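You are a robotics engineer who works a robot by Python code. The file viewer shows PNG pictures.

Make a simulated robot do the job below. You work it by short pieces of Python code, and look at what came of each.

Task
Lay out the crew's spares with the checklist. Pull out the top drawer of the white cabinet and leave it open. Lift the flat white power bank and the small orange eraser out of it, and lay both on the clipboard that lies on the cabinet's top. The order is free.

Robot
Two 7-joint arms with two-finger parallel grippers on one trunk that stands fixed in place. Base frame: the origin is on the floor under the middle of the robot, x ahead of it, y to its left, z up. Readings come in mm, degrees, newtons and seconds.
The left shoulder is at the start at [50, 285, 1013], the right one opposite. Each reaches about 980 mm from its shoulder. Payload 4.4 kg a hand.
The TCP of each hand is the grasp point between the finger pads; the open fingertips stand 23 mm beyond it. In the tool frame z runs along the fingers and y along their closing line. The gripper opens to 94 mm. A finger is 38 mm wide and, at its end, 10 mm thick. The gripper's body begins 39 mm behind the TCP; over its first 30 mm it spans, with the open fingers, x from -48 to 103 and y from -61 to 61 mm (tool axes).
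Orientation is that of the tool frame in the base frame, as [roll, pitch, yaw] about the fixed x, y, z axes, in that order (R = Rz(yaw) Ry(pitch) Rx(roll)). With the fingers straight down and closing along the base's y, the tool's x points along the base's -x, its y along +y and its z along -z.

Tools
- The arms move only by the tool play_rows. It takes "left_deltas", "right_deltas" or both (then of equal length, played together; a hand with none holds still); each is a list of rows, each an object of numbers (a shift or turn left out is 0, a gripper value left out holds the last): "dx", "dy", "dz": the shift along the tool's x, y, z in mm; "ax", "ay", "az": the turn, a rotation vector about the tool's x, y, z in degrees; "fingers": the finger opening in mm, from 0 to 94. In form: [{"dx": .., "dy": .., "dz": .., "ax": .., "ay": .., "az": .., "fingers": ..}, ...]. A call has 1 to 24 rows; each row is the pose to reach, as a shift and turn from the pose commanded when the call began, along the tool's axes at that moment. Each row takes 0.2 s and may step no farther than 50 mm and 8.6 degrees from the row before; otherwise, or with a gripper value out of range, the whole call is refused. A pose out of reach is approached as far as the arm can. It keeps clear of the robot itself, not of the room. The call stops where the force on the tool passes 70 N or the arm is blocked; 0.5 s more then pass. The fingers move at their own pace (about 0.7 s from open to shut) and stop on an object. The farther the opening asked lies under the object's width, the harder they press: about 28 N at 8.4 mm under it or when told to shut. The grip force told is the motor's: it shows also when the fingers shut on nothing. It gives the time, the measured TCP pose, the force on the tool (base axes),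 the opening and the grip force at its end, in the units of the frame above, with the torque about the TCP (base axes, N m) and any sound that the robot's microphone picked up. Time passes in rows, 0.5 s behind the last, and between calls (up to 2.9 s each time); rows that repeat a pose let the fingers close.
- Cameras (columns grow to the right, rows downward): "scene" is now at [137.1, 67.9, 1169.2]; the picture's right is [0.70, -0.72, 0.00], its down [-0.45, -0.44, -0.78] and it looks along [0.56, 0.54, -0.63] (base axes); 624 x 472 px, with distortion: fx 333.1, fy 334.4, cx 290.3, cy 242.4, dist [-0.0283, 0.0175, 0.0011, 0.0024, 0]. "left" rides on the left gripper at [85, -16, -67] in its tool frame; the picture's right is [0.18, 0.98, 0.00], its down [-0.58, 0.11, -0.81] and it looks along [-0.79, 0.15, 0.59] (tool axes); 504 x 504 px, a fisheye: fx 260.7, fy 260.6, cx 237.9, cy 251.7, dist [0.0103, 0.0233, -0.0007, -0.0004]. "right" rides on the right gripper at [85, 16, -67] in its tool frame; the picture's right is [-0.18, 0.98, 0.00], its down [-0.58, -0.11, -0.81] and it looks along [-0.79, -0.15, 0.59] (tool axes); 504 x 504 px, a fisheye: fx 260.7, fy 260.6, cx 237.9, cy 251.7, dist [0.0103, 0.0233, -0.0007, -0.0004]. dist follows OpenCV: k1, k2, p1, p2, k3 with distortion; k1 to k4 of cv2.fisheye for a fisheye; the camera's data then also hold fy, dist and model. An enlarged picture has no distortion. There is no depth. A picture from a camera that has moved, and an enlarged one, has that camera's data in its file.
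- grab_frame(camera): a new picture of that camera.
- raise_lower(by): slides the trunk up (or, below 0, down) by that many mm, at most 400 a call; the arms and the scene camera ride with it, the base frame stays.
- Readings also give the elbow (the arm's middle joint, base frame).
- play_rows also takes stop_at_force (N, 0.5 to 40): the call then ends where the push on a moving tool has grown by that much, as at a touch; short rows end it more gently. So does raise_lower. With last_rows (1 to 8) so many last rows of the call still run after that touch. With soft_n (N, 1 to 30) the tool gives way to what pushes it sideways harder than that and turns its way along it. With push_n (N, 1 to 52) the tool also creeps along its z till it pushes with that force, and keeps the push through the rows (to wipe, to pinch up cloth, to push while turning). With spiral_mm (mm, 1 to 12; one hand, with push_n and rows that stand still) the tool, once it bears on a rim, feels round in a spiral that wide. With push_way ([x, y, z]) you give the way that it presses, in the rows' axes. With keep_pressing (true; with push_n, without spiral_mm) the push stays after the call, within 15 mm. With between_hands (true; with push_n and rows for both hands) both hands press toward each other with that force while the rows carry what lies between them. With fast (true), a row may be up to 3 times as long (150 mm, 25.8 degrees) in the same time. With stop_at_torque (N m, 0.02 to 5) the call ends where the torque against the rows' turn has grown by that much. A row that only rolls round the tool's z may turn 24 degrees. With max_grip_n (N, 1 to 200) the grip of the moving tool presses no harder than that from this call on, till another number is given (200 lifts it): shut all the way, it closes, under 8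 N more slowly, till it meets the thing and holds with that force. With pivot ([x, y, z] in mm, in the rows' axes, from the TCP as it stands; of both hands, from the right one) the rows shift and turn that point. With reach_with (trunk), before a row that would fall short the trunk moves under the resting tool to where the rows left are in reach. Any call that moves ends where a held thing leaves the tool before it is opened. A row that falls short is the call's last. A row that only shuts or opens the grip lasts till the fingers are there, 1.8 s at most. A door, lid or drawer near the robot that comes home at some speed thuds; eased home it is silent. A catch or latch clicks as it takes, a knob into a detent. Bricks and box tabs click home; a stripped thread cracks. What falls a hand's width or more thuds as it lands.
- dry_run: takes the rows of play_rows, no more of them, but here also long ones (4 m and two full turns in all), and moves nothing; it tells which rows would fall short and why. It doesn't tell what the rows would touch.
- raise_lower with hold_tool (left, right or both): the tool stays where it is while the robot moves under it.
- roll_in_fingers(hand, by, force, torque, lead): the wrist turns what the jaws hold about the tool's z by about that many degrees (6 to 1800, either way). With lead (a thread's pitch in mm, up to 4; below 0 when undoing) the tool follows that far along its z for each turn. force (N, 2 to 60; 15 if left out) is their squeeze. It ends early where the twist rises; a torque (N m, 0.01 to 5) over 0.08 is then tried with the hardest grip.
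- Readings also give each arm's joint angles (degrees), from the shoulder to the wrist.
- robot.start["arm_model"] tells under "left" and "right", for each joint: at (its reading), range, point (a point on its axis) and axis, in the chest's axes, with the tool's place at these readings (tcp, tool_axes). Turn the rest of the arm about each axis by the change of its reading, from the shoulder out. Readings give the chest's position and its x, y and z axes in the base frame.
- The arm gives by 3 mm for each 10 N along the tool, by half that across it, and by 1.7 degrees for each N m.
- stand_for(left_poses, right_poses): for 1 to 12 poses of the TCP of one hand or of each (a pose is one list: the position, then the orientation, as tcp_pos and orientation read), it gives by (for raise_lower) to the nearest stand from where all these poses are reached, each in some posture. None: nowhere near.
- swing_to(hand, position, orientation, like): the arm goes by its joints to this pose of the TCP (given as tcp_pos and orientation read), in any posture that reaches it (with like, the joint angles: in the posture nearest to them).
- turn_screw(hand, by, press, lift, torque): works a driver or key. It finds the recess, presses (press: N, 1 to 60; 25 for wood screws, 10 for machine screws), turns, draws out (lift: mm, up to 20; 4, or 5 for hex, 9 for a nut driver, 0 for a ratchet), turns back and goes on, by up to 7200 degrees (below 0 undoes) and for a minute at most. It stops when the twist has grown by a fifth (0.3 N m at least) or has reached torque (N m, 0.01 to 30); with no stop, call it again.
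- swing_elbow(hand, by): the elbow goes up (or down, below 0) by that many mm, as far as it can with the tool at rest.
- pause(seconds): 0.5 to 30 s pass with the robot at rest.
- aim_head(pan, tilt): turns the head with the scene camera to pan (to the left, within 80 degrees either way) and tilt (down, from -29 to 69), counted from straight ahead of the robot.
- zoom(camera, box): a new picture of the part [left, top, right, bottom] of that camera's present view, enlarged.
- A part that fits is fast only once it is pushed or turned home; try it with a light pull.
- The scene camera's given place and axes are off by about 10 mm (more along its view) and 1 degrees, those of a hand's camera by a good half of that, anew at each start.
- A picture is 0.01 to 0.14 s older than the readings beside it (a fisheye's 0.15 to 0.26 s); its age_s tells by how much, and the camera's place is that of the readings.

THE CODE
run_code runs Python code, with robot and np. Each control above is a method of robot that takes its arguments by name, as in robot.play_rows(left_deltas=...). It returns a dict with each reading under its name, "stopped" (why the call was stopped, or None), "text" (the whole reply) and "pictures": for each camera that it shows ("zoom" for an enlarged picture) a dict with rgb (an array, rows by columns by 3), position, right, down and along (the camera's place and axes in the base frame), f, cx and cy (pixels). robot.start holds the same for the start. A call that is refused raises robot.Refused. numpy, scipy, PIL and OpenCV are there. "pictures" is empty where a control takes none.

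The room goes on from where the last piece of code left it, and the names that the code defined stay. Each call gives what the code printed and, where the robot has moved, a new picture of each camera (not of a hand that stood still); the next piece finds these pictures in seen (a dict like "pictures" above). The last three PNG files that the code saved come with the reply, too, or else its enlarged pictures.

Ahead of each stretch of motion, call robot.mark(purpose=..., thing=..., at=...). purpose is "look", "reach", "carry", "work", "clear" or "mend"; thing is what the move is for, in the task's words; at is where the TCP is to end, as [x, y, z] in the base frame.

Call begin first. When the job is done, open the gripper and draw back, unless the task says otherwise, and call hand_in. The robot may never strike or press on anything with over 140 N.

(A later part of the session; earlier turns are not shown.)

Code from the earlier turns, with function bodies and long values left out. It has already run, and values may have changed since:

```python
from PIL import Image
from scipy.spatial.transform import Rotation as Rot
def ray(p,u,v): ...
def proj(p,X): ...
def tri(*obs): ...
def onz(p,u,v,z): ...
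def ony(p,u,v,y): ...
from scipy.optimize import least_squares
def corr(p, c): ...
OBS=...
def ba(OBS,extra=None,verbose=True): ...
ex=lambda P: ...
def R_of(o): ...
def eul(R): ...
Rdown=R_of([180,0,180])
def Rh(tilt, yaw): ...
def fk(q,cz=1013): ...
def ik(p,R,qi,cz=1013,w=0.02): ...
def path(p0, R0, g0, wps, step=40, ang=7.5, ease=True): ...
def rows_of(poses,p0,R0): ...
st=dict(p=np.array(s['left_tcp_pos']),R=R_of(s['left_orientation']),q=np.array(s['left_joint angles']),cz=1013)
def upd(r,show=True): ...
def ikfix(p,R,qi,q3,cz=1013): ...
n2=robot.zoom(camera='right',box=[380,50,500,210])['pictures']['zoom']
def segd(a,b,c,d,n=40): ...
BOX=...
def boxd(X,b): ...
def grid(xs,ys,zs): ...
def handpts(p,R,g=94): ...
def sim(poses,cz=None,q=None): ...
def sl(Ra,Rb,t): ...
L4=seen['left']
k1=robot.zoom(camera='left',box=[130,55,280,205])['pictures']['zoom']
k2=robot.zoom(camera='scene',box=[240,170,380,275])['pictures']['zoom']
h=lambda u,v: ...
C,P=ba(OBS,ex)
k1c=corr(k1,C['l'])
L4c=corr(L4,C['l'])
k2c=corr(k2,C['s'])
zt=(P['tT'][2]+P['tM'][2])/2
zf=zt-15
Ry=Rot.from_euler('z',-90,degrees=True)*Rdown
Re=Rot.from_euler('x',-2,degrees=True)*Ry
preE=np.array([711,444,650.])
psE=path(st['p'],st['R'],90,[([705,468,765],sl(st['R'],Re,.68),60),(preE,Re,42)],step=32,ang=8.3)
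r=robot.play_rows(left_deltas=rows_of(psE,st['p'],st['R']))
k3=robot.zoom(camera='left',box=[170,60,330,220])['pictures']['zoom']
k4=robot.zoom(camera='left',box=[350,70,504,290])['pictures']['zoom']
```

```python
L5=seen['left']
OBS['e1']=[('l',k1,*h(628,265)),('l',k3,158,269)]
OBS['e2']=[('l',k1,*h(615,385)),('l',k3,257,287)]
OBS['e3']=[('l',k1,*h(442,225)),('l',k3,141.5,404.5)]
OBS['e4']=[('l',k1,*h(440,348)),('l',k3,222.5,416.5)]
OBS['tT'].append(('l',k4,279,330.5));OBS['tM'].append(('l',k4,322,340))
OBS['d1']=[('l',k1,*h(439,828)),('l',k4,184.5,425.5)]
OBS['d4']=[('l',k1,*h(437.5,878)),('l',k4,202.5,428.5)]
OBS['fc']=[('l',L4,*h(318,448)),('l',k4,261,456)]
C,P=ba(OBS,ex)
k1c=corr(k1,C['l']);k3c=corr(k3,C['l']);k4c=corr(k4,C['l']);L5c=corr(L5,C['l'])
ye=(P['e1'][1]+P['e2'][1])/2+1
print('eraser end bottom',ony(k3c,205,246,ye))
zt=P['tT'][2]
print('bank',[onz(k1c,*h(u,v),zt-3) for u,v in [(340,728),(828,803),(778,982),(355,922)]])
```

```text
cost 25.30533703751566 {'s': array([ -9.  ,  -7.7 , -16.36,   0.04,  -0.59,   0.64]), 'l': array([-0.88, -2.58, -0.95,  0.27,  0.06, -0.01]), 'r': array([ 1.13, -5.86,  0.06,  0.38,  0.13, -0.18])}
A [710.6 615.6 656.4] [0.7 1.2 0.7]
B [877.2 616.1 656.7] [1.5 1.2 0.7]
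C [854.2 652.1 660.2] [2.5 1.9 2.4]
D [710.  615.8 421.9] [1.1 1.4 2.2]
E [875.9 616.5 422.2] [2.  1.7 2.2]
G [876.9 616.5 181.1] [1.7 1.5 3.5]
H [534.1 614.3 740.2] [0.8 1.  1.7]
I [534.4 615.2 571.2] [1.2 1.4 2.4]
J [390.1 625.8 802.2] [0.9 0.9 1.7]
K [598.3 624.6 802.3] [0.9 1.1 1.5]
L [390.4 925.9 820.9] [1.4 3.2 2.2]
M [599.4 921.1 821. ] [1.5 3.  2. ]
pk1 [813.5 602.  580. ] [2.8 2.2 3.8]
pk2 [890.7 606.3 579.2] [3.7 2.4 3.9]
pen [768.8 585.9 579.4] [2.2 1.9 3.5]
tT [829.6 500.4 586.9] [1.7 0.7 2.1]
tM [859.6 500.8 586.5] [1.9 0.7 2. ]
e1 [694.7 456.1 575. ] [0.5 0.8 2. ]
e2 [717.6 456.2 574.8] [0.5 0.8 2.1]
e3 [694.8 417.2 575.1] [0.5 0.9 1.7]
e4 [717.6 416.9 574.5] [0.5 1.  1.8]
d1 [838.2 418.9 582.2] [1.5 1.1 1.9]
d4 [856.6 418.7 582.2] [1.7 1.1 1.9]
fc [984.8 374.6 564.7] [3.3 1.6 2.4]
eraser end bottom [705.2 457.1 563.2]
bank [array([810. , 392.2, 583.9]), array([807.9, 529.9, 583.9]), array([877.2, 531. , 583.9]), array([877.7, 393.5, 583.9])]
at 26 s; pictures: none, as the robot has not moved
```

```python
def totool(X): return st['R'].inv().apply(np.array(X)-st['p'])
for nm,pp in (('nom',k3),('cor',k3c)):
    out=[]
    for u,v in [(84,367),(346,411)]:
        o,d=ray(pp,u,v);o=totool(o);d=st['R'].inv().apply(d)
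        out.append(o+d*(23-o[2])/d[2])
    print(nm,'cam',o.round(1),np.round(out,1),np.mean(out,0).round(1))
    for z in (575,582): print('  eraser',z,[onz(pp,u,v,z) for u,v in [(158,269),(257,287),(141.5,404.5),(222.5,416.5)]])
for nm,pp in (('nom',k1),('cor',k1c)):
    for z in (575,582): print(nm,'  eraser k1',z,[onz(pp,*h(u,v),z) for u,v in [(628,265),(615,385),(442,225),(440,348)]])
k5=robot.zoom(camera='left',box=[130,150,340,320])['pictures']['zoom']
Image.fromarray(np.clip(k5['rgb'].astype(float)*1.8,0,255).astype('uint8')).resize((1008,1008),Image.LANCZOS).save('a.png')
```

```text
nom cam [ 85.9 -17.5 -66.4] [[ 20.9 -26.7  23. ]
 [ 20.3  19.2  23. ]] [20.6 -3.7 23. ]
  eraser 575 [array([696.1, 452.3, 575. ]), array([719.3, 452.4, 575. ]), array([696. , 412.6, 575. ]), array([719.2, 412.8, 575. ])]
  eraser 582 [array([696. , 456.3, 582. ]), array([718.1, 456.4, 582. ]), array([696. , 418.6, 582. ]), array([718. , 418.8, 582. ])]
cor cam [ 87.9 -18.7 -64.8] [[ 24.7 -27.8  23. ]
 [ 24.2  17.2  23. ]] [24.5 -5.3 23. ]
  eraser 575 [array([694.8, 456.1, 575. ]), array([717.7, 456.2, 575. ]), array([694.8, 417.1, 575. ]), array([717.6, 417.3, 575. ])]
  eraser 582 [array([694.7, 460. , 582. ]), array([716.5, 460.2, 582. ]), array([694.7, 423. , 582. ]), array([716.3, 423.2, 582. ])]
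nom   eraser k1 575 [array([698.5, 457.6, 575. ]), array([721.5, 457.6, 575. ]), array([698.9, 418.3, 575. ]), array([721.5, 418.1, 575. ])]
nom   eraser k1 582 [array([696.5, 457.6, 582. ]), array([719. , 457.6, 582. ]), array([696.9, 419.1, 582. ]), array([719., 419., 582.])]
cor   eraser k1 575 [array([694.3, 456.3, 575. ]), array([717.1, 456.3, 575. ]), array([694.8, 417.2, 575. ]), array([717.2, 417. , 575. ])]
cor   eraser k1 582 [array([692.3, 456.3, 582. ]), array([714.7, 456.3, 582. ]), array([692.8, 418.1, 582. ]), array([714.8, 417.9, 582. ])]
at 26 s; pictures: a.png
```

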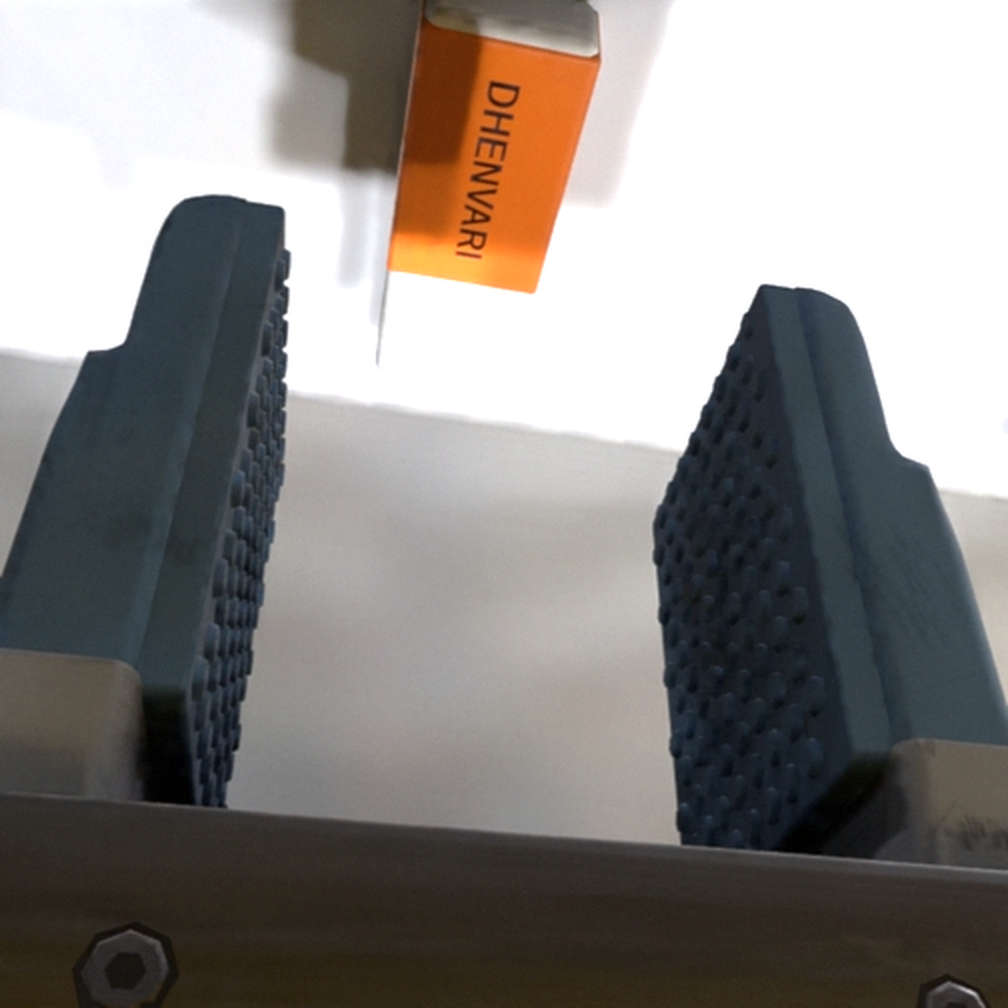

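```python
TP5=(st['p'].copy(),st['R'])
FING=[(k5,*h(284,208),-1),(k5,*h(761,286),1)]
def ba2(OBS,extra=None,show=None):
    names=list(OBS)
    keys=sorted({(c,tuple(np.round(p['position']/5))) for n in names for c,p,u,v in OBS[n]})
    X0=np.array([tri(*[(p,u,v) for c,p,u,v in OBS[n]])[0] for n in names]);nk=len(keys)
    pre_={n:[(c,keys.index((c,tuple(np.round(p['position']/5)))),p['position'],np.stack([p['right'],p['down'],p['along']],1),ray(p,u,v)[1]) for c,p,u,v in OBS[n]] for n in names}
    def res(x):
        C={'s':x[:6],'l':x[6:12],'r':x[12:18]};V=x[18:18+6*nk].reshape(-1,6);X=x[18+6*nk:].reshape(-1,3);r=[]
        RR=[Rot.from_rotvec((C[k[0]]+v)[3:],degrees=True).as_matrix() for k,v in zip(keys,V)]
        for n,Pn in zip(names,X):
            for c,ki,o,M,d in pre_[n]:
                o2=o+M@(C[c]+V[ki])[:3];d2=M@RR[ki]@M.T@d
                r+=list(((Pn-o2)/np.linalg.norm(Pn-o2)-d2)/0.002)
        r+=list(C['s']/[7,7,12,.7,.7,.7])+list(C['l']/[4,4,6,.4,.4,.4])+list(C['r']/[4,4,6,.4,.4,.4])+list((V/[1,1,1,.2,.2,.2]).ravel())
        F=[]
        for p,u,v,sg in FING:
            o,d=ray(corr(p,C['l']),u,v);o=TP5[1].inv().apply(o-TP5[0]);d=TP5[1].inv().apply(d);F.append(o+d*(23-o[2])/d[2])
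        r+=[(F[0][1]+F[1][1])/2/.4,((F[0][0]+F[1][0])/2-18)/1.5,(F[1][1]-F[0][1]-44.7)/1.]
        if extra: r+=extra(dict(zip(names,X)))
        return np.array(r)
    o=least_squares(res,np.r_[np.zeros(18+6*nk),X0.ravel()],loss='soft_l1')
    x=o.x;C={'s':x[:6],'l':x[6:12],'r':x[12:18]};P=dict(zip(names,x[18+6*nk:].reshape(-1,3)))
    print('cost',o.cost,{k:v.round(2) for k,v in C.items()})
    for n in (show or names): print(n,P[n].round(1))
    return C,P
C,P=ba2(OBS,ex)
```

```text
cost 18.215202156535465 {'s': array([-1.221e+01, -1.231e+01, -1.853e+01, -1.000e-02, -2.200e-01,
        4.800e-01]), 'l': array([ 3.84,  1.22,  0.51,  0.11, -0.25, -0.16]), 'r': array([ 0.62, -2.44, -1.47,  0.27, -0.03,  0.02])}
A [713.6 616.3 661.2]
B [881.1 615.3 661.3]
C [860.2 653.7 662.1]
D [713.6 616.2 424.8]
E [879.8 615.1 424.9]
G [881.  615.4 185.5]
H [538.  617.1 742.6]
I [538.3 616.9 573.3]
J [393.1 628.7 804.3]
K [602.8 627.9 804.4]
L [393.7 928.1 821.7]
M [605.  925.8 821.8]
pk1 [817.1 599.7 584.9]
pk2 [893.3 603.1 584.9]
pen [772.9 584.4 583.7]
tT [835.1 499.5 589.1]
tM [865.5 499.8 588.5]
e1 [698.8 456.1 579.5]
e2 [721.7 456.  579. ]
e3 [698.8 417.3 579.7]
e4 [721.6 416.8 578.9]
d1 [843.2 417.6 585. ]
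d4 [861.9 417.2 584.8]
fc [993.6 370.9 565.5]
at 26 s; pictures: none, as the robot has not moved
```

```python
zs_=[638,622,608,600,596,594,592.5,591,589.5,588,586.5,585]
p0=st['p'];tg=np.array([710.3,438.5])
ps=[(np.r_[p0[:2]+(tg-p0[:2])*min(1,(p0[2]-z)/35),z],Re,None) for z in zs_]
robot.mark(purpose='reach',thing='orange eraser',at=[710.3,438.5,592])
r=robot.play_rows(left_deltas=rows_of(ps,preE,Re),stop_at_force=3);upd(r)
```

```text
t: 29.1
left_tcp_pos: [712.6, 437.0, 599.4]
left_orientation: [180.0, 2.1, 90.3]
left_wrist_force: [-0.9, -0.1, 0.8]
left_moment: [0.0, 0.0, -0.01]
left_grip_width: 41.1
left_grip_force: 0.5
left_joint angles: [60.9, 41.7, -73.5, 61.6, 74.8, -76.1, -71.4]
left_elbow: [336.9, 550.8, 856.9]
left joints allow a turn about the tool's z of: [100.0, -250.0]
trunk travel left (down, up): [-92.0, 472.0]
chest position: [-0.8, -0.2, 1011.5]
stopped in row 6 (left hand): the force on the tool changed by as much as was asked; the commanded pose now lies on the row's line, as far along as the tool got
stopped: stopped in row 6 (left hand): the force on the tool changed by as much as was asked; the commanded pose now lies on the row's line, as far along as the tool got
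at 29 s; pictures: scene, left
```

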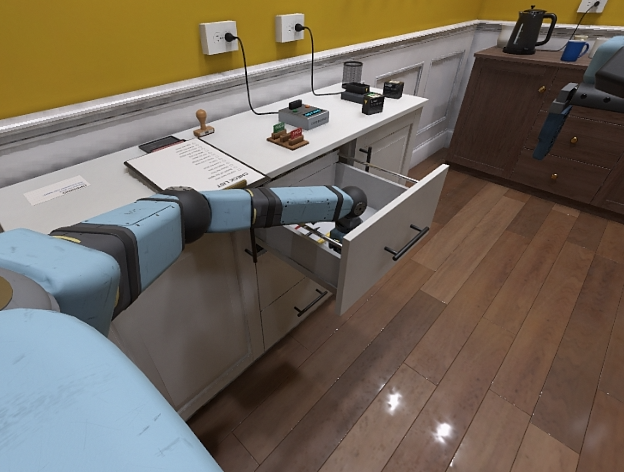

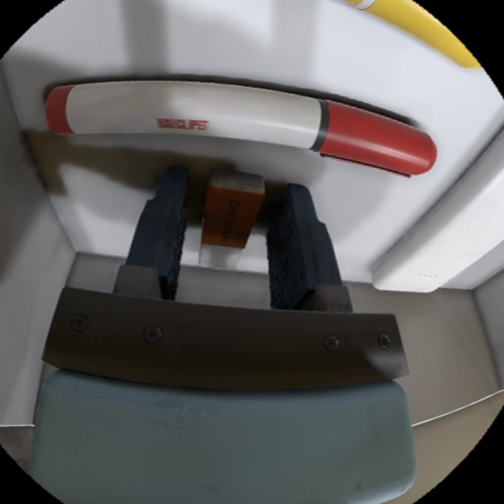

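```python
L6=seen['left']
k6=robot.zoom(camera='left',box=[145,130,325,290])['pictures']['zoom']
k7=robot.zoom(camera='left',box=[350,130,504,320])['pictures']['zoom']
j3=robot.zoom(camera='scene',box=[260,165,390,265])['pictures']['zoom']
def sv(p,n,g=1,k=2): 
    a=(255*(p['rgb']/255.)**(1/g)).astype('uint8');Image.fromarray(a).resize((a.shape[1]*k,a.shape[0]*k),Image.LANCZOS).save(n)
sv(k6,'a.png',1.7);sv(k7,'b.png');sv(j3,'c.png',1.2,1)
```

```text
at 29 s; pictures: a.png, b.png, c.png
```

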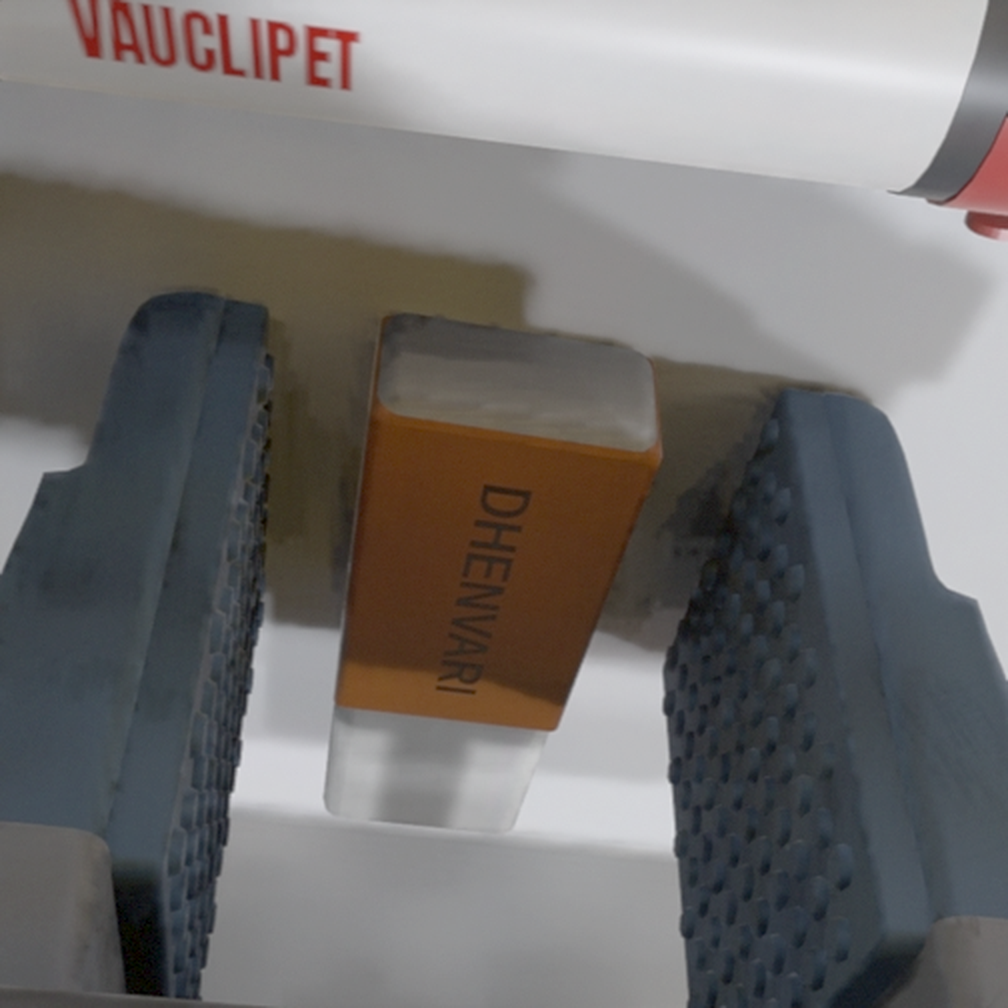

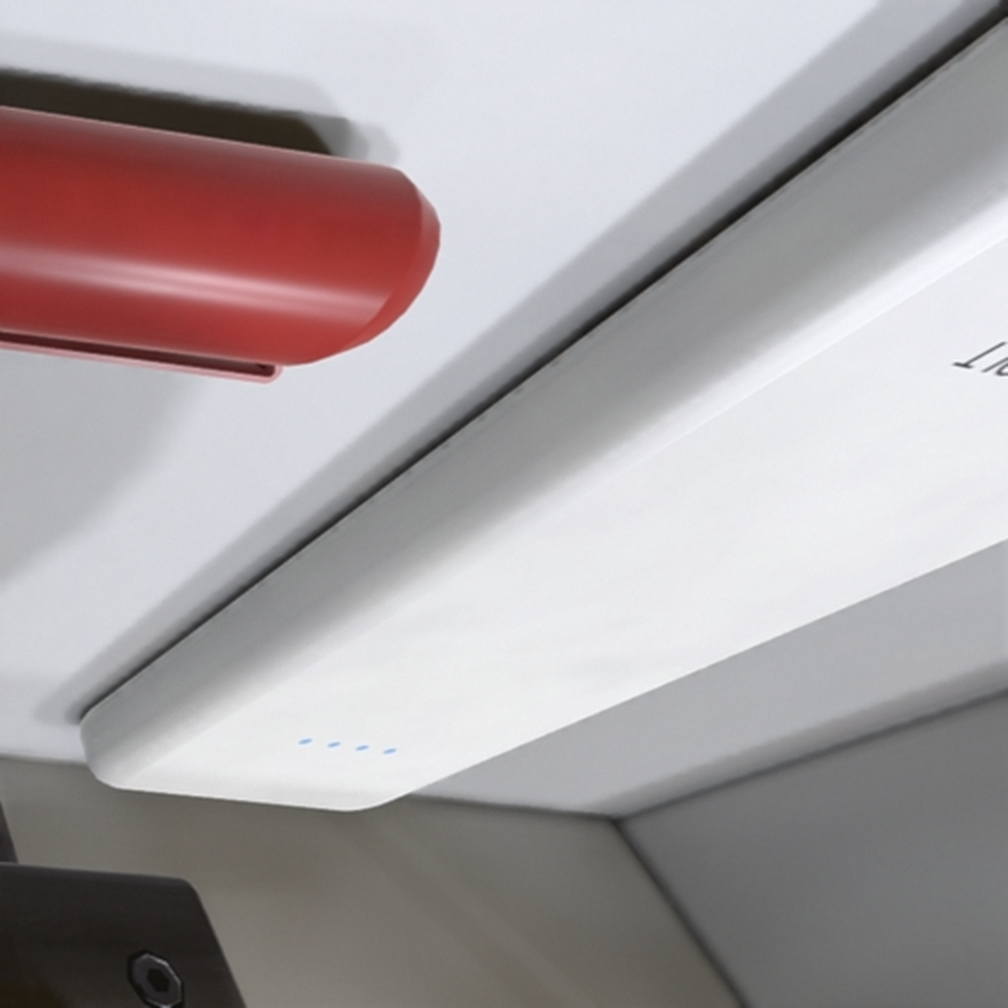

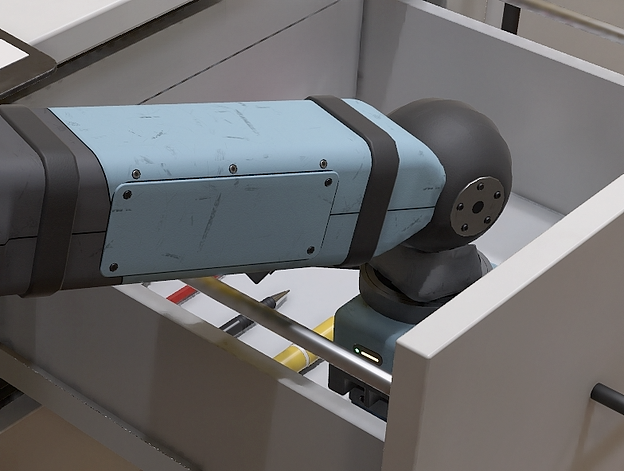

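```python
OBS['e1'].append(('l',k6,*h(371,411)));OBS['e2'].append(('l',k6,*h(660,464)));OBS['e3'].append(('l',k6,*h(337,704)));OBS['e4'].append(('l',k6,*h(556,730)))
OBS['d1'].append(('l',k7,*h(305,741)));OBS['d4'].append(('l',k7,*h(390,750)));OBS['fc'].append(('l',k7,*h(615,820)))
C,P=ba2(OBS,ex,show=['A','J','K','L','M','tT','tM','e1','e2','e3','e4','d1','d4','fc'])
slope=np.degrees(np.arctan2(P['L'][2]-P['J'][2],P['L'][1]-P['J'][1]));print('slope',slope)
def zb(y): return P['J'][2]+(y-P['J'][1])*np.tan(np.radians(slope))
Rpe=Rot.from_euler('x',slope,degrees=True)*Re
p0=st['p']
aboveE=np.array([552,790,zb(790)+24+22])
psC=path(p0+[0,0,1],Re,None,[(p0+[0,6,70],Re,None),([700,460,790],Re,None),([650,560,900],sl(Re,Rpe,.5),None),([570,735,905],Rpe,None),(aboveE,Rpe,None)],step=42)
sim(psC)
print(robot.dry_run(left_deltas=rows_of(psC,st['p'],st['R']))['text'])
```

```text
cost 27.270391521682683 {'s': array([-11.85, -12.61, -15.45,   0.04,  -0.21,   0.43]), 'l': array([ 3.81,  0.91,  2.44,  0.02, -0.25, -0.17]), 'r': array([ 1.29, -2.61, -0.23,  0.23, -0.  ,  0.07])}
A [715.1 616.5 661.3]
J [394.8 628.9 803.9]
K [604.3 628.2 804. ]
L [395.4 927.6 821.2]
M [606.6 925.9 821.2]
tT [833.6 499.6 592.5]
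tM [863.9 500.  591.8]
e1 [698.8 457.1 585. ]
e2 [720.8 457.6 586.4]
e3 [698.9 419.  584.8]
e4 [721.  418.8 584.6]
d1 [841.6 418.9 588.7]
d4 [860.4 418.4 588.3]
fc [987.3 374.9 572.2]
slope 3.3134746970869964
[713. 439. 622.] q [ 62  43 -73  64  75 -78 -71] err 0.0 arm axis {'front': 76, 'top': 111, 'side': 80, 'board': 66, 'inner': 74} hand {'front': 26, 'top': 108, 'side': 37, 'board': 99, 'inner': 12}
[713. 442. 662.] q [ 65  45 -73  67  76 -82 -70] err 0.0 arm axis {'front': 79, 'top': 114, 'side': 109, 'board': 70, 'inner': 104} hand {'front': 29, 'top': 90, 'side': 37, 'board': 70, 'inner': 21}
[711. 446. 701.] q [ 67  46 -72  69  77 -85 -69] err 0.0 arm axis {'front': 89, 'top': 121, 'side': 130, 'board': 79, 'inner': 139} hand {'front': 33, 'top': 84, 'side': 39, 'board': 56, 'inner': 46}
[708. 451. 741.] q [ 70  48 -71  72  78 -88 -69] err 0.0 arm axis {'front': 112, 'top': 129, 'side': 156, 'board': 92, 'inner': 176} hand {'front': 38, 'top': 88, 'side': 63, 'board': 51, 'inner': 59}
[702. 457. 779.] q [ 72  50 -70  74  79 -92 -68] err 0.0 arm axis {'front': 144, 'top': 139, 'side': 186, 'board': 107, 'inner': 214} hand {'front': 61, 'top': 83, 'side': 66, 'board': 49, 'inner': 89}
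[694. 470. 816.] q [ 74  52 -69  76  80 -95 -68] err 0.0 arm axis {'front': 180, 'top': 150, 'side': 216, 'board': 123, 'inner': 252} hand {'front': 85, 'top': 87, 'side': 86, 'board': 43, 'inner': 126}
[684. 490. 848.] q [ 76  54 -68  77  81 -98 -69] err 0.0 arm axis {'front': 218, 'top': 160, 'side': 243, 'board': 139, 'inner': 290} hand {'front': 115, 'top': 99, 'side': 110, 'board': 61, 'inner': 165}
[671. 516. 877.] q [  78   57  -67   78   82 -100  -71] err 0.0 arm axis {'front': 255, 'top': 170, 'side': 267, 'board': 155, 'inner': 325} hand {'front': 150, 'top': 118, 'side': 134, 'board': 80, 'inner': 202}
[657. 546. 897.] q [  79   60  -67   78   82 -102  -74] err 0.0 arm axis {'front': 289, 'top': 177, 'side': 284, 'board': 169, 'inner': 357} hand {'front': 187, 'top': 109, 'side': 152, 'board': 64, 'inner': 236}
[640. 582. 901.] q [  79   63  -67   78   82 -102  -77] err 0.0 arm axis {'front': 315, 'top': 181, 'side': 287, 'board': 177, 'inner': 378} hand {'front': 220, 'top': 91, 'side': 156, 'board': 53, 'inner': 263}
[622. 617. 903.] q [  79   66  -67   78   82 -102  -80] err 0.0 arm axis {'front': 341, 'top': 184, 'side': 287, 'board': 184, 'inner': 399} hand {'front': 253, 'top': 82, 'side': 157, 'board': 54, 'inner': 290}
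[605. 653. 904.] q [  79   69  -66   77   82 -102  -84] err 0.0 arm axis {'front': 368, 'top': 188, 'side': 288, 'board': 185, 'inner': 422} hand {'front': 287, 'top': 82, 'side': 158, 'board': 55, 'inner': 319}
[589. 689. 905.] q [  79   72  -66   75   82 -102  -88] err 0.0 arm axis {'front': 397, 'top': 191, 'side': 289, 'board': 186, 'inner': 446} hand {'front': 320, 'top': 83, 'side': 159, 'board': 56, 'inner': 349}
[573. 726. 905.] q [  79   74  -66   73   82 -101  -93] err 0.0 arm axis {'front': 427, 'top': 193, 'side': 290, 'board': 186, 'inner': 472} hand {'front': 352, 'top': 83, 'side': 159, 'board': 56, 'inner': 380}
[561. 760. 893.] q [ 78  75 -67  69  82 -99 -97] err 0.0 arm axis {'front': 450, 'top': 193, 'side': 282, 'board': 174, 'inner': 490} hand {'front': 377, 'top': 71, 'side': 148, 'board': 44, 'inner': 404}
[555. 780. 871.] q [  76   76  -67   67   82  -97 -100] err 0.0 arm axis {'front': 457, 'top': 180, 'side': 265, 'board': 153, 'inner': 493} hand {'front': 387, 'top': 49, 'side': 132, 'board': 22, 'inner': 413}
[552. 790. 859.] q [  75   76  -68   66   82  -95 -101] err 0.0 arm axis {'front': 462, 'top': 168, 'side': 256, 'board': 141, 'inner': 495} hand {'front': 393, 'top': 37, 'side': 125, 'board': 10, 'inner': 417}
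every row is in reach
at 29 s; pictures: scene
```

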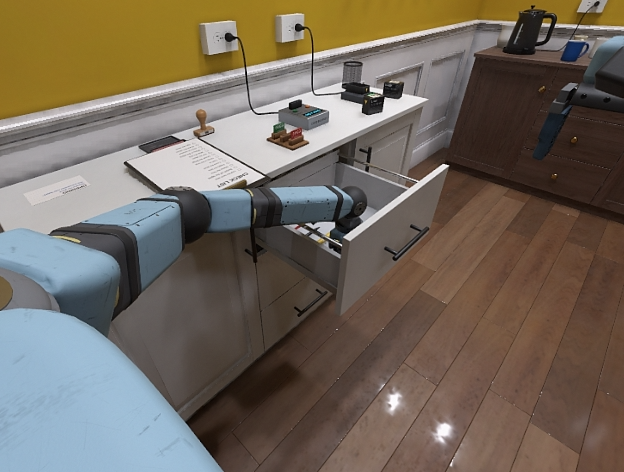

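```python
pg=p0+[-1,0,1.2];R0_=st['R']
robot.mark(purpose='reach',thing='orange eraser',at=pg.tolist())
r=robot.play_rows(left_deltas=rows_of([(pg,R0_,32),(pg,R0_,0)],p0,R0_),max_grip_n=15);upd(r)
zgE=st['p'][2]
if 17<r['left_grip_width']<26:
    robot.mark(purpose='carry',thing='orange eraser',at=[552,790,zb(790)+25])
    psC=path(st['p'],st['R'],None,[(st['p']+[0,7,70],Re,None),([700,460,790],Re,None),([650,560,895],sl(Re,Rpe,.5),None),([570,735,900],Rpe,None),(aboveE,Rpe,None)],step=42)
    r=robot.play_rows(left_deltas=rows_of(psC,st['p'],st['R']));upd(r)
```

```text
t: 30.3
left_tcp_pos: [710.6, 437.0, 599.9]
left_orientation: [180.0, 2.1, 89.8]
left_wrist_force: [-0.4, -0.6, -0.1]
left_moment: [-0.01, 0.03, -0.01]
left_grip_width: 21.3
left_grip_force: 13.2
left_joint angles: [60.8, 42.0, -73.5, 62.1, 74.8, -76.2, -71.6]
left_elbow: [335.4, 551.2, 858.7]
left joints allow a turn about the tool's z of: [100.0, -250.0]
trunk travel left (down, up): [-92.0, 472.0]
chest position: [-0.7, -0.2, 1011.5]
stopped: None
t: 34.0
left_tcp_pos: [550.6, 791.1, 860.8]
left_orientation: [179.8, -1.1, 90.2]
left_wrist_force: [0.4, -0.1, -0.6]
left_moment: [0.02, 0.03, 0.0]
left_grip_width: 21.5
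left_grip_force: 12.8
left_joint angles: [72.0, 76.5, -64.5, 66.3, 82.0, -95.1, -101.4]
left_elbow: [162.5, 688.9, 983.4]
left joints allow a turn about the tool's z of: [70.0, -270.0]
trunk travel left (down, up): [-92.0, 472.0]
chest position: [-0.2, 0.3, 1014.7]
stopped: None
at 34 s; pictures: scene, left
```

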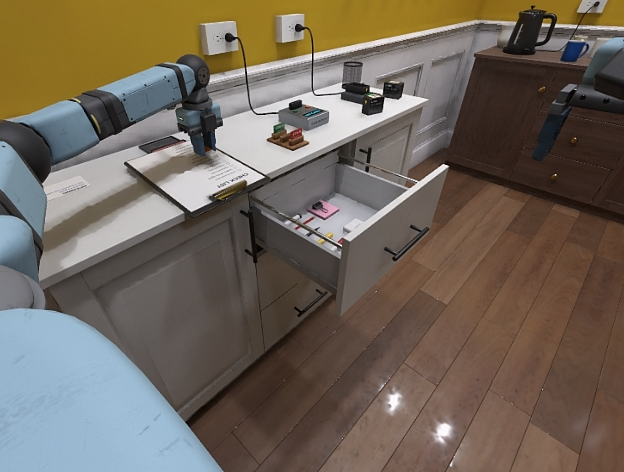

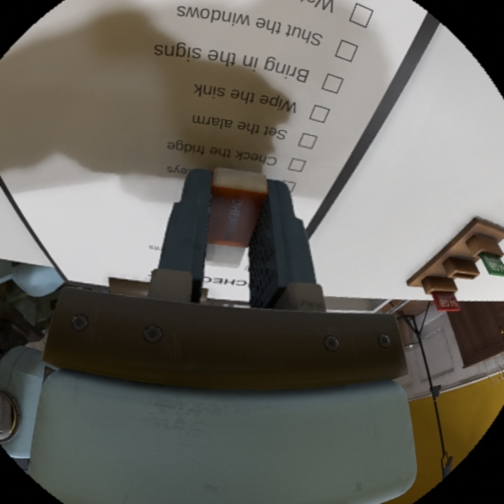

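```python
p0=st['p']
zs_=[853,848,845,843,841.5,840,838.5,837,835.5,834,832.5,831,829.5]
robot.mark(purpose='carry',thing='orange eraser',at=[551,791,838])
r=robot.play_rows(left_deltas=rows_of([(np.r_[aboveE[:2],z],Rpe,None) for z in zs_],aboveE,Rpe),stop_at_force=1.5);upd(r)
j4=robot.zoom(camera='scene',box=[120,105,280,225])['pictures']['zoom']
```

```text
t: 36.4
left_tcp_pos: [549.3, 791.0, 837.8]
left_orientation: [179.8, -1.1, 90.2]
left_wrist_force: [1.3, 0.0, -0.3]
left_moment: [0.02, 0.0, -0.02]
left_grip_width: 21.5
left_grip_force: 12.9
left_joint angles: [69.7, 76.6, -64.8, 66.4, 82.6, -92.7, -101.2]
left_elbow: [161.7, 688.8, 983.3]
left joints allow a turn about the tool's z of: [70.0, -270.0]
trunk travel left (down, up): [-92.0, 471.0]
chest position: [-0.2, 0.4, 1014.7]
stopped in row 9 (left hand): the force on the tool changed by as much as was asked; the commanded pose now lies on the row's line, as far along as the tool got
stopped: stopped in row 9 (left hand): the force on the tool changed by as much as was asked; the commanded pose now lies on the row's line, as far along as the tool got
at 36 s; pictures: scene, left, 077_zoom.png
```

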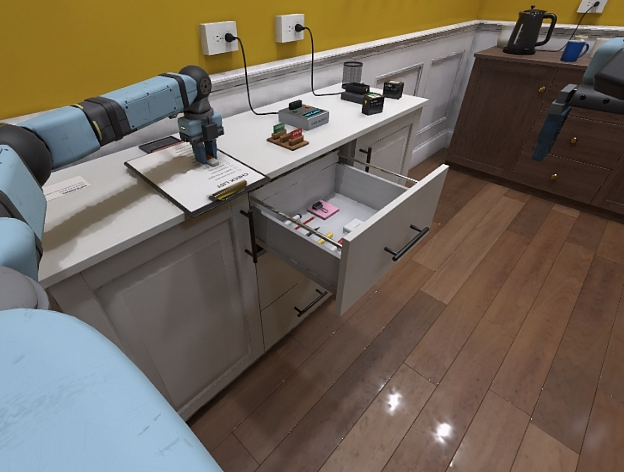

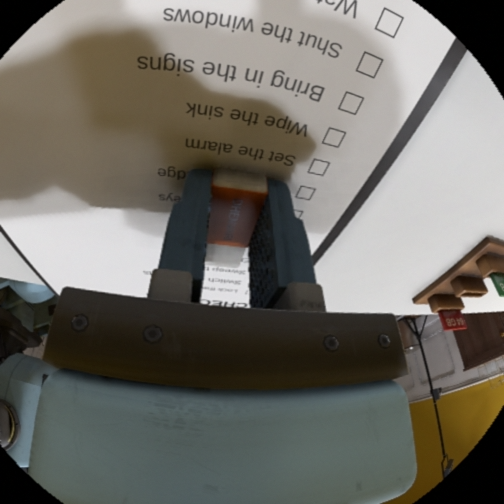

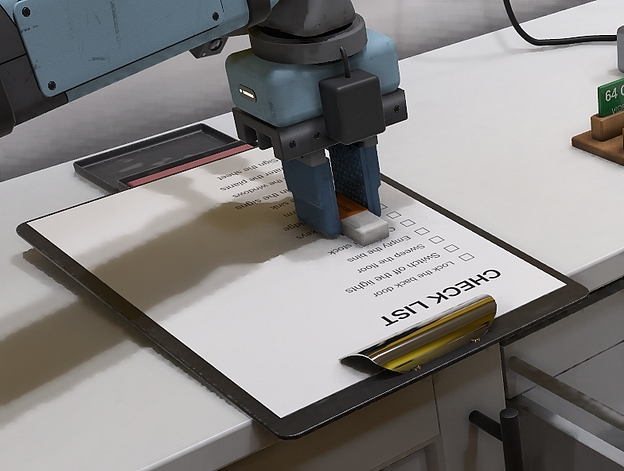

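```python
k1c=corr(k1,C['l']);k4c=corr(k4,C['l'])
print('bank',[onz(k1c,*h(u,v),586) for u,v in [(340,728),(828,803),(778,982),(355,922)]])
Rb=Rot.from_euler('y',-3,degrees=True)*Ry
print(Rb.as_matrix().round(3))
GB=np.array([841,453,602.]);preB=GB+[0,0,92+40]
p0=st['p'];Rc=st['R']
psB=path(p0,Rc,38,[(p0+[0,-2,35],Rc,44),([590,700,900],Rc,60),([700,550,890],sl(Rc,Rb,.5),80),([810,465,825],Rb,94),(preB,Rb,94)],step=42)
q=sim(psB)
print('low trunk')
Rpb=Rot.from_euler('x',slope,degrees=True)*Rb
aboveB=np.array([463,785,zb(785)+27+20])
psD=path(GB,Rb,None,[(GB+[-4,3,60],Rb,None),([790,470,780],Rb,None),([670,550,895],sl(Rb,Rpb,.5),None),([505,735,905],Rpb,None),(aboveB,Rpb,None)],step=36)
sim([(GB+[0,0,40],Rb,94),(GB,Rb,94)]+psD,cz=1010-92,q=q)
print(robot.dry_run(left_deltas=rows_of(psB+[(GB+[0,0,92],Rb,94),(GB+[3,0,92],Rb,94)],st['p'],st['R']))['text'])
```

```text
'side': 126, 'board': 11, 'inner': 418}
[557. 770. 887.] q [ 74  76 -63  69  81 -99 -99] err 0.0 arm axis {'front': 456, 'top': 190, 'side': 278, 'board': 169, 'inner': 495} hand {'front': 384, 'top': 65, 'side': 145, 'board': 38, 'inner': 410}
[573. 735. 897.] q [  75   74  -63   72   81 -100  -94] err 0.0 arm axis {'front': 430, 'top': 189, 'side': 282, 'board': 178, 'inner': 473} hand {'front': 356, 'top': 75, 'side': 151, 'board': 48, 'inner': 383}
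[590. 699. 900.] q [  76   72  -63   74   81 -101  -90] err 0.0 arm axis {'front': 402, 'top': 187, 'side': 285, 'board': 181, 'inner': 450} hand {'front': 326, 'top': 78, 'side': 154, 'board': 51, 'inner': 355}
[610. 665. 899.] q [  76   69  -63   75   80 -102  -86] err 0.0 arm axis {'front': 375, 'top': 183, 'side': 284, 'board': 181, 'inner': 426} hand {'front': 297, 'top': 77, 'side': 154, 'board': 50, 'inner': 326}
[632. 633. 898.] q [  77   65  -63   75   80 -102  -83] err 0.0 arm axis {'front': 348, 'top': 179, 'side': 283, 'board': 177, 'inner': 404} hand {'front': 265, 'top': 76, 'side': 152, 'board': 49, 'inner': 298}
[656. 601. 896.] q [  77   61  -64   73   79 -102  -80] err 0.0 arm axis {'front': 323, 'top': 176, 'side': 283, 'board': 169, 'inner': 383} hand {'front': 235, 'top': 78, 'side': 149, 'board': 47, 'inner': 273}
[681. 570. 893.] q [  78   57  -64   71   78 -101  -79] err 0.0 arm axis {'front': 300, 'top': 174, 'side': 285, 'board': 162, 'inner': 364} hand {'front': 206, 'top': 89, 'side': 147, 'board': 48, 'inner': 248}
[708. 542. 888.] q [  79   52  -65   68   76 -101  -77] err 0.0 arm axis {'front': 279, 'top': 175, 'side': 288, 'board': 154, 'inner': 347} hand {'front': 179, 'top': 105, 'side': 148, 'board': 71, 'inner': 226}
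[737. 517. 878.] q [ 79  48 -66  63  75 -99 -77] err 0.0 arm axis {'front': 256, 'top': 179, 'side': 284, 'board': 149, 'inner': 327} hand {'front': 151, 'top': 120, 'side': 149, 'board': 100, 'inner': 203}
[765. 494. 864.] q [ 80  43 -66  57  74 -97 -78] err 0.0 arm axis {'front': 230, 'top': 187, 'side': 270, 'board': 149, 'inner': 304} hand {'front': 124, 'top': 112, 'side': 151, 'board': 112, 'inner': 177}
[793. 475. 843.] q [ 80  37 -67  50  73 -94 -80] err 0.0 arm axis {'front': 203, 'top': 200, 'side': 256, 'board': 157, 'inner': 278} hand {'front': 97, 'top': 104, 'side': 156, 'board': 126, 'inner': 149}
[817. 462. 814.] q [ 79  32 -68  42  72 -91 -83] err 0.0 arm axis {'front': 172, 'top': 215, 'side': 238, 'board': 171, 'inner': 247} hand {'front': 77, 'top': 94, 'side': 161, 'board': 142, 'inner': 118}
[831. 456. 778.] q [ 78  28 -69  35  71 -87 -86] err 0.0 arm axis {'front': 139, 'top': 207, 'side': 216, 'board': 172, 'inner': 211} hand {'front': 55, 'top': 86, 'side': 164, 'board': 155, 'inner': 85}
[838. 453. 750.] q [ 77  25 -69  29  71 -84 -88] err 0.0 arm axis {'front': 117, 'top': 199, 'side': 199, 'board': 175, 'inner': 183} hand {'front': 40, 'top': 87, 'side': 168, 'board': 159, 'inner': 64}
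[841. 453. 734.] q [ 77  23 -69  25  71 -83 -90] err 0.0 arm axis {'front': 107, 'top': 195, 'side': 189, 'board': 176, 'inner': 169} hand {'front': 38, 'top': 87, 'side': 170, 'board': 161, 'inner': 57}
low trunk
[841. 453. 642.] q [ 77  24 -69  26  71 -83 -90] err 0.0 arm axis {'front': 87, 'top': 190, 'side': 96, 'board': 152, 'inner': 95} hand {'front': 39, 'top': 86, 'side': 161, 'board': 170, 'inner': 25}
[841. 453. 602.] q [ 75  21 -69  19  71 -79 -93] err 0.0 arm axis {'front': 77, 'top': 191, 'side': 71, 'board': 163, 'inner': 75} hand {'front': 39, 'top': 107, 'side': 160, 'board': 187, 'inner': 25}
[840. 454. 622.] q [ 76  23 -69  23  71 -81 -91] err 0.0 arm axis {'front': 87, 'top': 190, 'side': 83, 'board': 156, 'inner': 84} hand {'front': 39, 'top': 94, 'side': 160, 'board': 177, 'inner': 25}
[837. 456. 658.] q [ 78  26 -69  29  71 -85 -88] err 0.0 arm axis {'front': 89, 'top': 182, 'side': 105, 'board': 142, 'inner': 107} hand {'front': 41, 'top': 79, 'side': 158, 'board': 162, 'inner': 28}
[831. 458. 693.] q [ 79  29 -68  35  71 -88 -86] err 0.0 arm axis {'front': 94, 'top': 172, 'side': 127, 'board': 130, 'inner': 136} hand {'front': 44, 'top': 75, 'side': 153, 'board': 149, 'inner': 50}
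[818. 462. 726.] q [ 80  32 -68  42  72 -92 -83] err 0.0 arm axis {'front': 110, 'top': 163, 'side': 148, 'board': 119, 'inner': 166} hand {'front': 47, 'top': 76, 'side': 146, 'board': 136, 'inner': 64}
[803. 466. 758.] q [ 81  36 -67  48  72 -95 -80] err 0.0 arm axis {'front': 132, 'top': 149, 'side': 168, 'board': 104, 'inner': 196} hand {'front': 54, 'top': 75, 'side': 144, 'board': 124, 'inner': 81}
[785. 472. 789.] q [ 82  39 -67  53  73 -98 -78] err 0.0 arm axis {'front': 158, 'top': 137, 'side': 188, 'board': 91, 'inner': 227} hand {'front': 74, 'top': 73, 'side': 147, 'board': 106, 'inner': 105}
[765. 482. 817.] q [  83   42  -66   58   74 -101  -77] err 0.0 arm axis {'front': 186, 'top': 128, 'side': 209, 'board': 84, 'inner': 256} hand {'front': 98, 'top': 80, 'side': 140, 'board': 89, 'inner': 133}
[744. 495. 843.] q [  84   45  -65   63   75 -104  -76] err 0.0 arm axis {'front': 214, 'top': 122, 'side': 229, 'board': 85, 'inner': 285} hand {'front': 117, 'top': 93, 'side': 139, 'board': 82, 'inner': 162}
[721. 511. 866.] q [  85   49  -64   66   76 -106  -75] err 0.0 arm axis {'front': 241, 'top': 118, 'side': 249, 'board': 90, 'inner': 312} hand {'front': 141, 'top': 109, 'side': 142, 'board': 87, 'inner': 190}
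[696. 529. 885.] q [  86   52  -64   70   77 -108  -75] err 0.0 arm axis {'front': 267, 'top': 116, 'side': 267, 'board': 100, 'inner': 337} hand {'front': 166, 'top': 114, 'side': 148, 'board': 83, 'inner': 215}
[670. 550. 895.] q [  86   56  -63   74   78 -110  -76] err 0.0 arm axis {'front': 288, 'top': 113, 'side': 282, 'board': 111, 'inner': 355} hand {'front': 189, 'top': 103, 'side': 150, 'board': 62, 'inner': 237}
[643. 575. 898.] q [  85   61  -62   77   79 -110  -77] err 0.0 arm axis {'front': 305, 'top': 111, 'side': 283, 'board': 121, 'inner': 369} hand {'front': 212, 'top': 90, 'side': 150, 'board': 50, 'inner': 255}
[618. 600. 900.] q [  85   65  -62   80   80 -110  -78] err 0.0 arm axis {'front': 324, 'top': 112, 'side': 284, 'board': 131, 'inner': 385} hand {'front': 237, 'top': 81, 'side': 152, 'board': 50, 'inner': 275}
[594. 627. 902.] q [  85   69  -62   81   81 -110  -80] err 0.0 arm axis {'front': 344, 'top': 113, 'side': 286, 'board': 142, 'inner': 402} hand {'front': 262, 'top': 80, 'side': 156, 'board': 51, 'inner': 297}
[571. 655. 903.] q [  84   72  -61   82   81 -110  -83] err 0.0 arm axis {'front': 366, 'top': 115, 'side': 289, 'board': 153, 'inner': 420} hand {'front': 288, 'top': 80, 'side': 158, 'board': 52, 'inner': 320}
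[548. 683. 904.] q [  84   76  -61   83   82 -110  -86] err 0.0 arm axis {'front': 389, 'top': 116, 'side': 293, 'board': 164, 'inner': 441} hand {'front': 312, 'top': 80, 'side': 160, 'board': 53, 'inner': 344}
[526. 710. 905.] q [  84   79  -61   82   82 -109  -89] err 0.0 arm axis {'front': 414, 'top': 118, 'side': 298, 'board': 174, 'inner': 464} hand {'front': 337, 'top': 81, 'side': 164, 'board': 54, 'inner': 370}
[503. 738. 905.] q [  83   82  -61   82   82 -109  -93] err 0.0 arm axis {'front': 440, 'top': 121, 'side': 305, 'board': 184, 'inner': 488} hand {'front': 362, 'top': 81, 'side': 171, 'board': 54, 'inner': 396}
[482. 762. 888.] q [  82   86  -62   82   83 -106  -96] err 0.0 arm axis {'front': 456, 'top': 122, 'side': 299, 'board': 170, 'inner': 499} hand {'front': 377, 'top': 64, 'side': 166, 'board': 37, 'inner': 412}
[470. 777. 870.] q [  80   88  -64   82   84 -103  -97] err 0.0 arm axis {'front': 463, 'top': 126, 'side': 290, 'board': 151, 'inner': 503} hand {'front': 386, 'top': 46, 'side': 161, 'board': 19, 'inner': 416}
[463. 785. 860.] q [  79   89  -64   82   85 -101  -98] err 0.0 arm axis {'front': 468, 'top': 129, 'side': 286, 'board': 141, 'inner': 505} hand {'front': 391, 'top': 36, 'side': 159, 'board': 9, 'inner': 419}
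every row is in reach
at 36 s; pictures: scene
```

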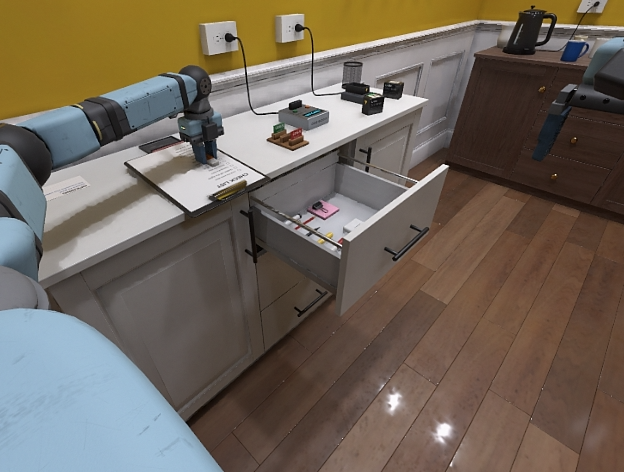

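```python
robot.mark(purpose='clear',thing='orange eraser',at=preB.tolist())
r=robot.play_rows(left_deltas=rows_of([(p0,Rc,38)]+psB,p0,Rc));upd(r)
if r['stopped'] is None and np.linalg.norm(st['p']-preB)<8:
    L7=robot.grab_frame(camera='left')['pictures']['left']
    k8=robot.zoom(camera='left',box=[170,10,370,210])['pictures']['zoom']
    robot.mark(purpose='reach',thing='white power bank',at=GB.tolist())
    r=robot.raise_lower(by=max(-92,r['trunk travel left (down, up)'][0]));upd(r)
    k9=robot.zoom(camera='left',box=[140,20,390,270])['pictures']['zoom']
```

```text
t: 40.4
left_tcp_pos: [842.3, 452.5, 734.4]
left_orientation: [177.4, -0.2, 90.1]
left_wrist_force: [0.5, -0.4, 0.9]
left_moment: [0.02, 0.0, -0.02]
left_grip_width: 92.9
left_grip_force: 0.1
left_joint angles: [76.6, 22.9, -66.5, 24.6, 68.2, -83.5, -90.2]
left_elbow: [437.7, 431.2, 930.3]
left joints allow a turn about the tool's z of: [80.0, -260.0]
trunk travel left (down, up): [-92.0, 471.0]
chest position: [-0.1, 0.4, 1014.5]
stopped: None
t: 42.0
left_tcp_pos: [842.1, 453.8, 642.5]
left_orientation: [177.2, -0.3, 90.0]
left_wrist_force: [-0.1, -0.1, 0.4]
left_moment: [0.0, -0.01, -0.05]
left_grip_width: 92.9
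left_grip_force: 0.1
left_joint angles: [77.0, 23.5, -69.1, 25.2, 70.5, -83.0, -89.7]
left_elbow: [436.9, 433.2, 838.0]
trunk travel left (down, up): [0.0, 563.0]
chest position: [-0.6, -0.8, 920.5]
stopped: None
at 42 s; pictures: scene, right, left, 083_zoom.png, 085_zoom.png
```

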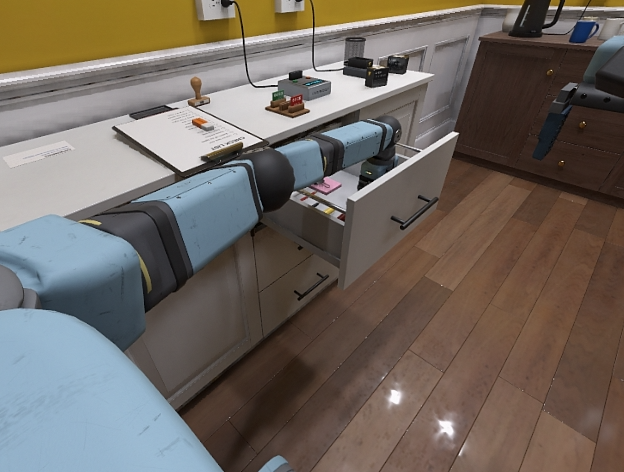

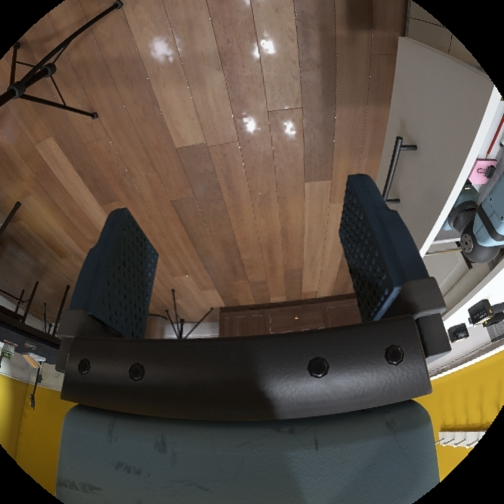

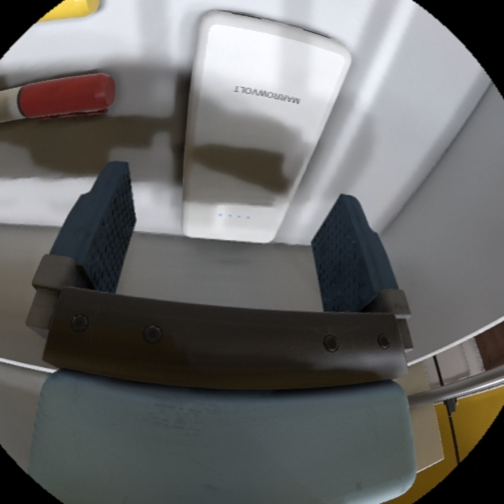

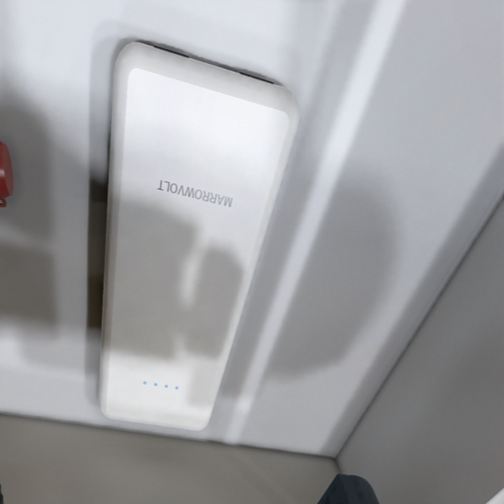

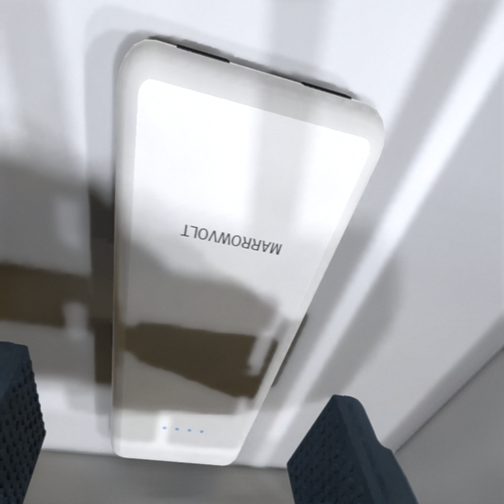

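```python
k9c=corr(k9,C['l']);k8c=corr(k8,C['l'])
print('dots',tri((k8c,145,383),(k9c,164.5,427.5)),tri((k8c,177,387.5),(k9c,202,431.5)))
print('near edge',[onz(k9c,u,v,585) for u,v in [(118,85),(114,270),(113,445)]])
print('far edge',[onz(k9c,u,v,586) for u,v in [(382,152),(306,314),(239,457)]])
print('marker tip',onz(corr(seen['left'],C['l']),115,93,584),onz(corr(seen['left'],C['l']),98,115,584))
w=92.9/2
print('tips',(st['p']+st['R'].apply([[0,w,23],[0,-w,23],[19,-w-10,23]])).round(1))
for u,v in [(27,345),(334,396)]:
    o,d=ray(k9c,u,v);o=totool(o);d=st['R'].inv().apply(d);print((o+d*(23-o[2])/d[2]).round(1))
for dx in (0,2,4,6):
    print(dx,robot.dry_run(left_deltas=rows_of([(st['p']+[dx,0,-46],st['R'],None)],st['p'],st['R']))['text'])
```

```text
dots (array([839.5, 426.1, 599.3]), [0.5, 0.5]) (array([856.4, 426.6, 599.9]), [0.5, 0.5])
near edge [array([815.3, 522.9, 585. ]), array([814.9, 481.8, 585. ]), array([815.7, 394.8, 585. ])]
far edge [array([884.4, 523.5, 586. ]), array([884.6, 478.6, 586. ]), array([885.1, 395.1, 586. ])]
marker tip [778.1 489.8 584. ] [767.7 477.7 584. ]
tips [[889.6 453.9 621.8]
 [796.8 453.9 617.3]
 [786.8 472.9 616.9]]
[ 17.8 -50.   23. ]
[17.1 45.5 23. ]
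0 every row is in reach
2 every row is in reach
4 every row is in reach
6 every row is in reach
at 42 s; pictures: scene
```

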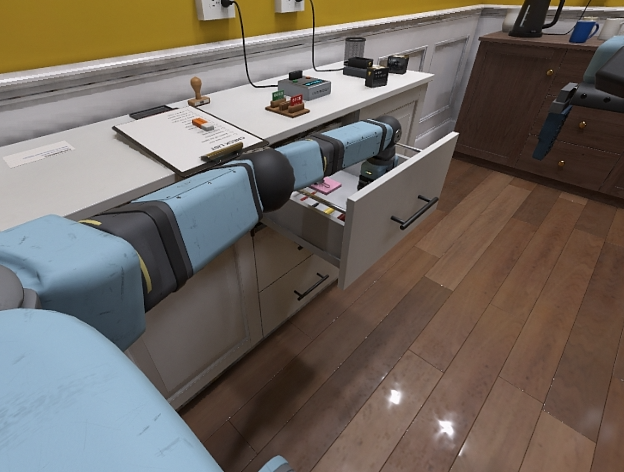

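```python
p0=st['p'];Rc=st['R']
zs_=[632,620,611,606,604,602.5,601,599.5,598,596.5]
ps=[(np.array([p0[0]+2.5*min(1,(p0[2]-z)/20),p0[1],z]),Rc,None) for z in zs_]
robot.mark(purpose='reach',thing='white power bank',at=[844,454,602])
r=robot.play_rows(left_deltas=rows_of(ps,p0,Rc),stop_at_force=2.5);upd(r)
k10=robot.zoom(camera='left',box=[80,110,400,320])['pictures']['zoom'];sv(k10,'a.png',1.3)
```

```text
t: 44.9
left_tcp_pos: [843.8, 453.1, 600.2]
left_orientation: [177.3, -0.3, 90.0]
left_wrist_force: [-0.2, 0.1, 0.7]
left_moment: [-0.05, 0.04, 0.03]
left_grip_width: 92.9
left_grip_force: 0.2
left_joint angles: [76.2, 17.9, -68.1, 13.4, 69.9, -78.5, -95.4]
left_elbow: [443.6, 397.6, 832.2]
left joints allow a turn about the tool's z of: [70.0, -260.0]
trunk travel left (down, up): [0.0, 563.0]
chest position: [-0.5, -0.7, 920.4]
stopped in row 9 (left hand): the force on the tool changed by as much as was asked; the commanded pose now lies on the row's line, as far along as the tool got
stopped: stopped in row 9 (left hand): the force on the tool changed by as much as was asked; the commanded pose now lies on the row's line, as far along as the tool got
at 45 s; pictures: scene, left, a.png
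```

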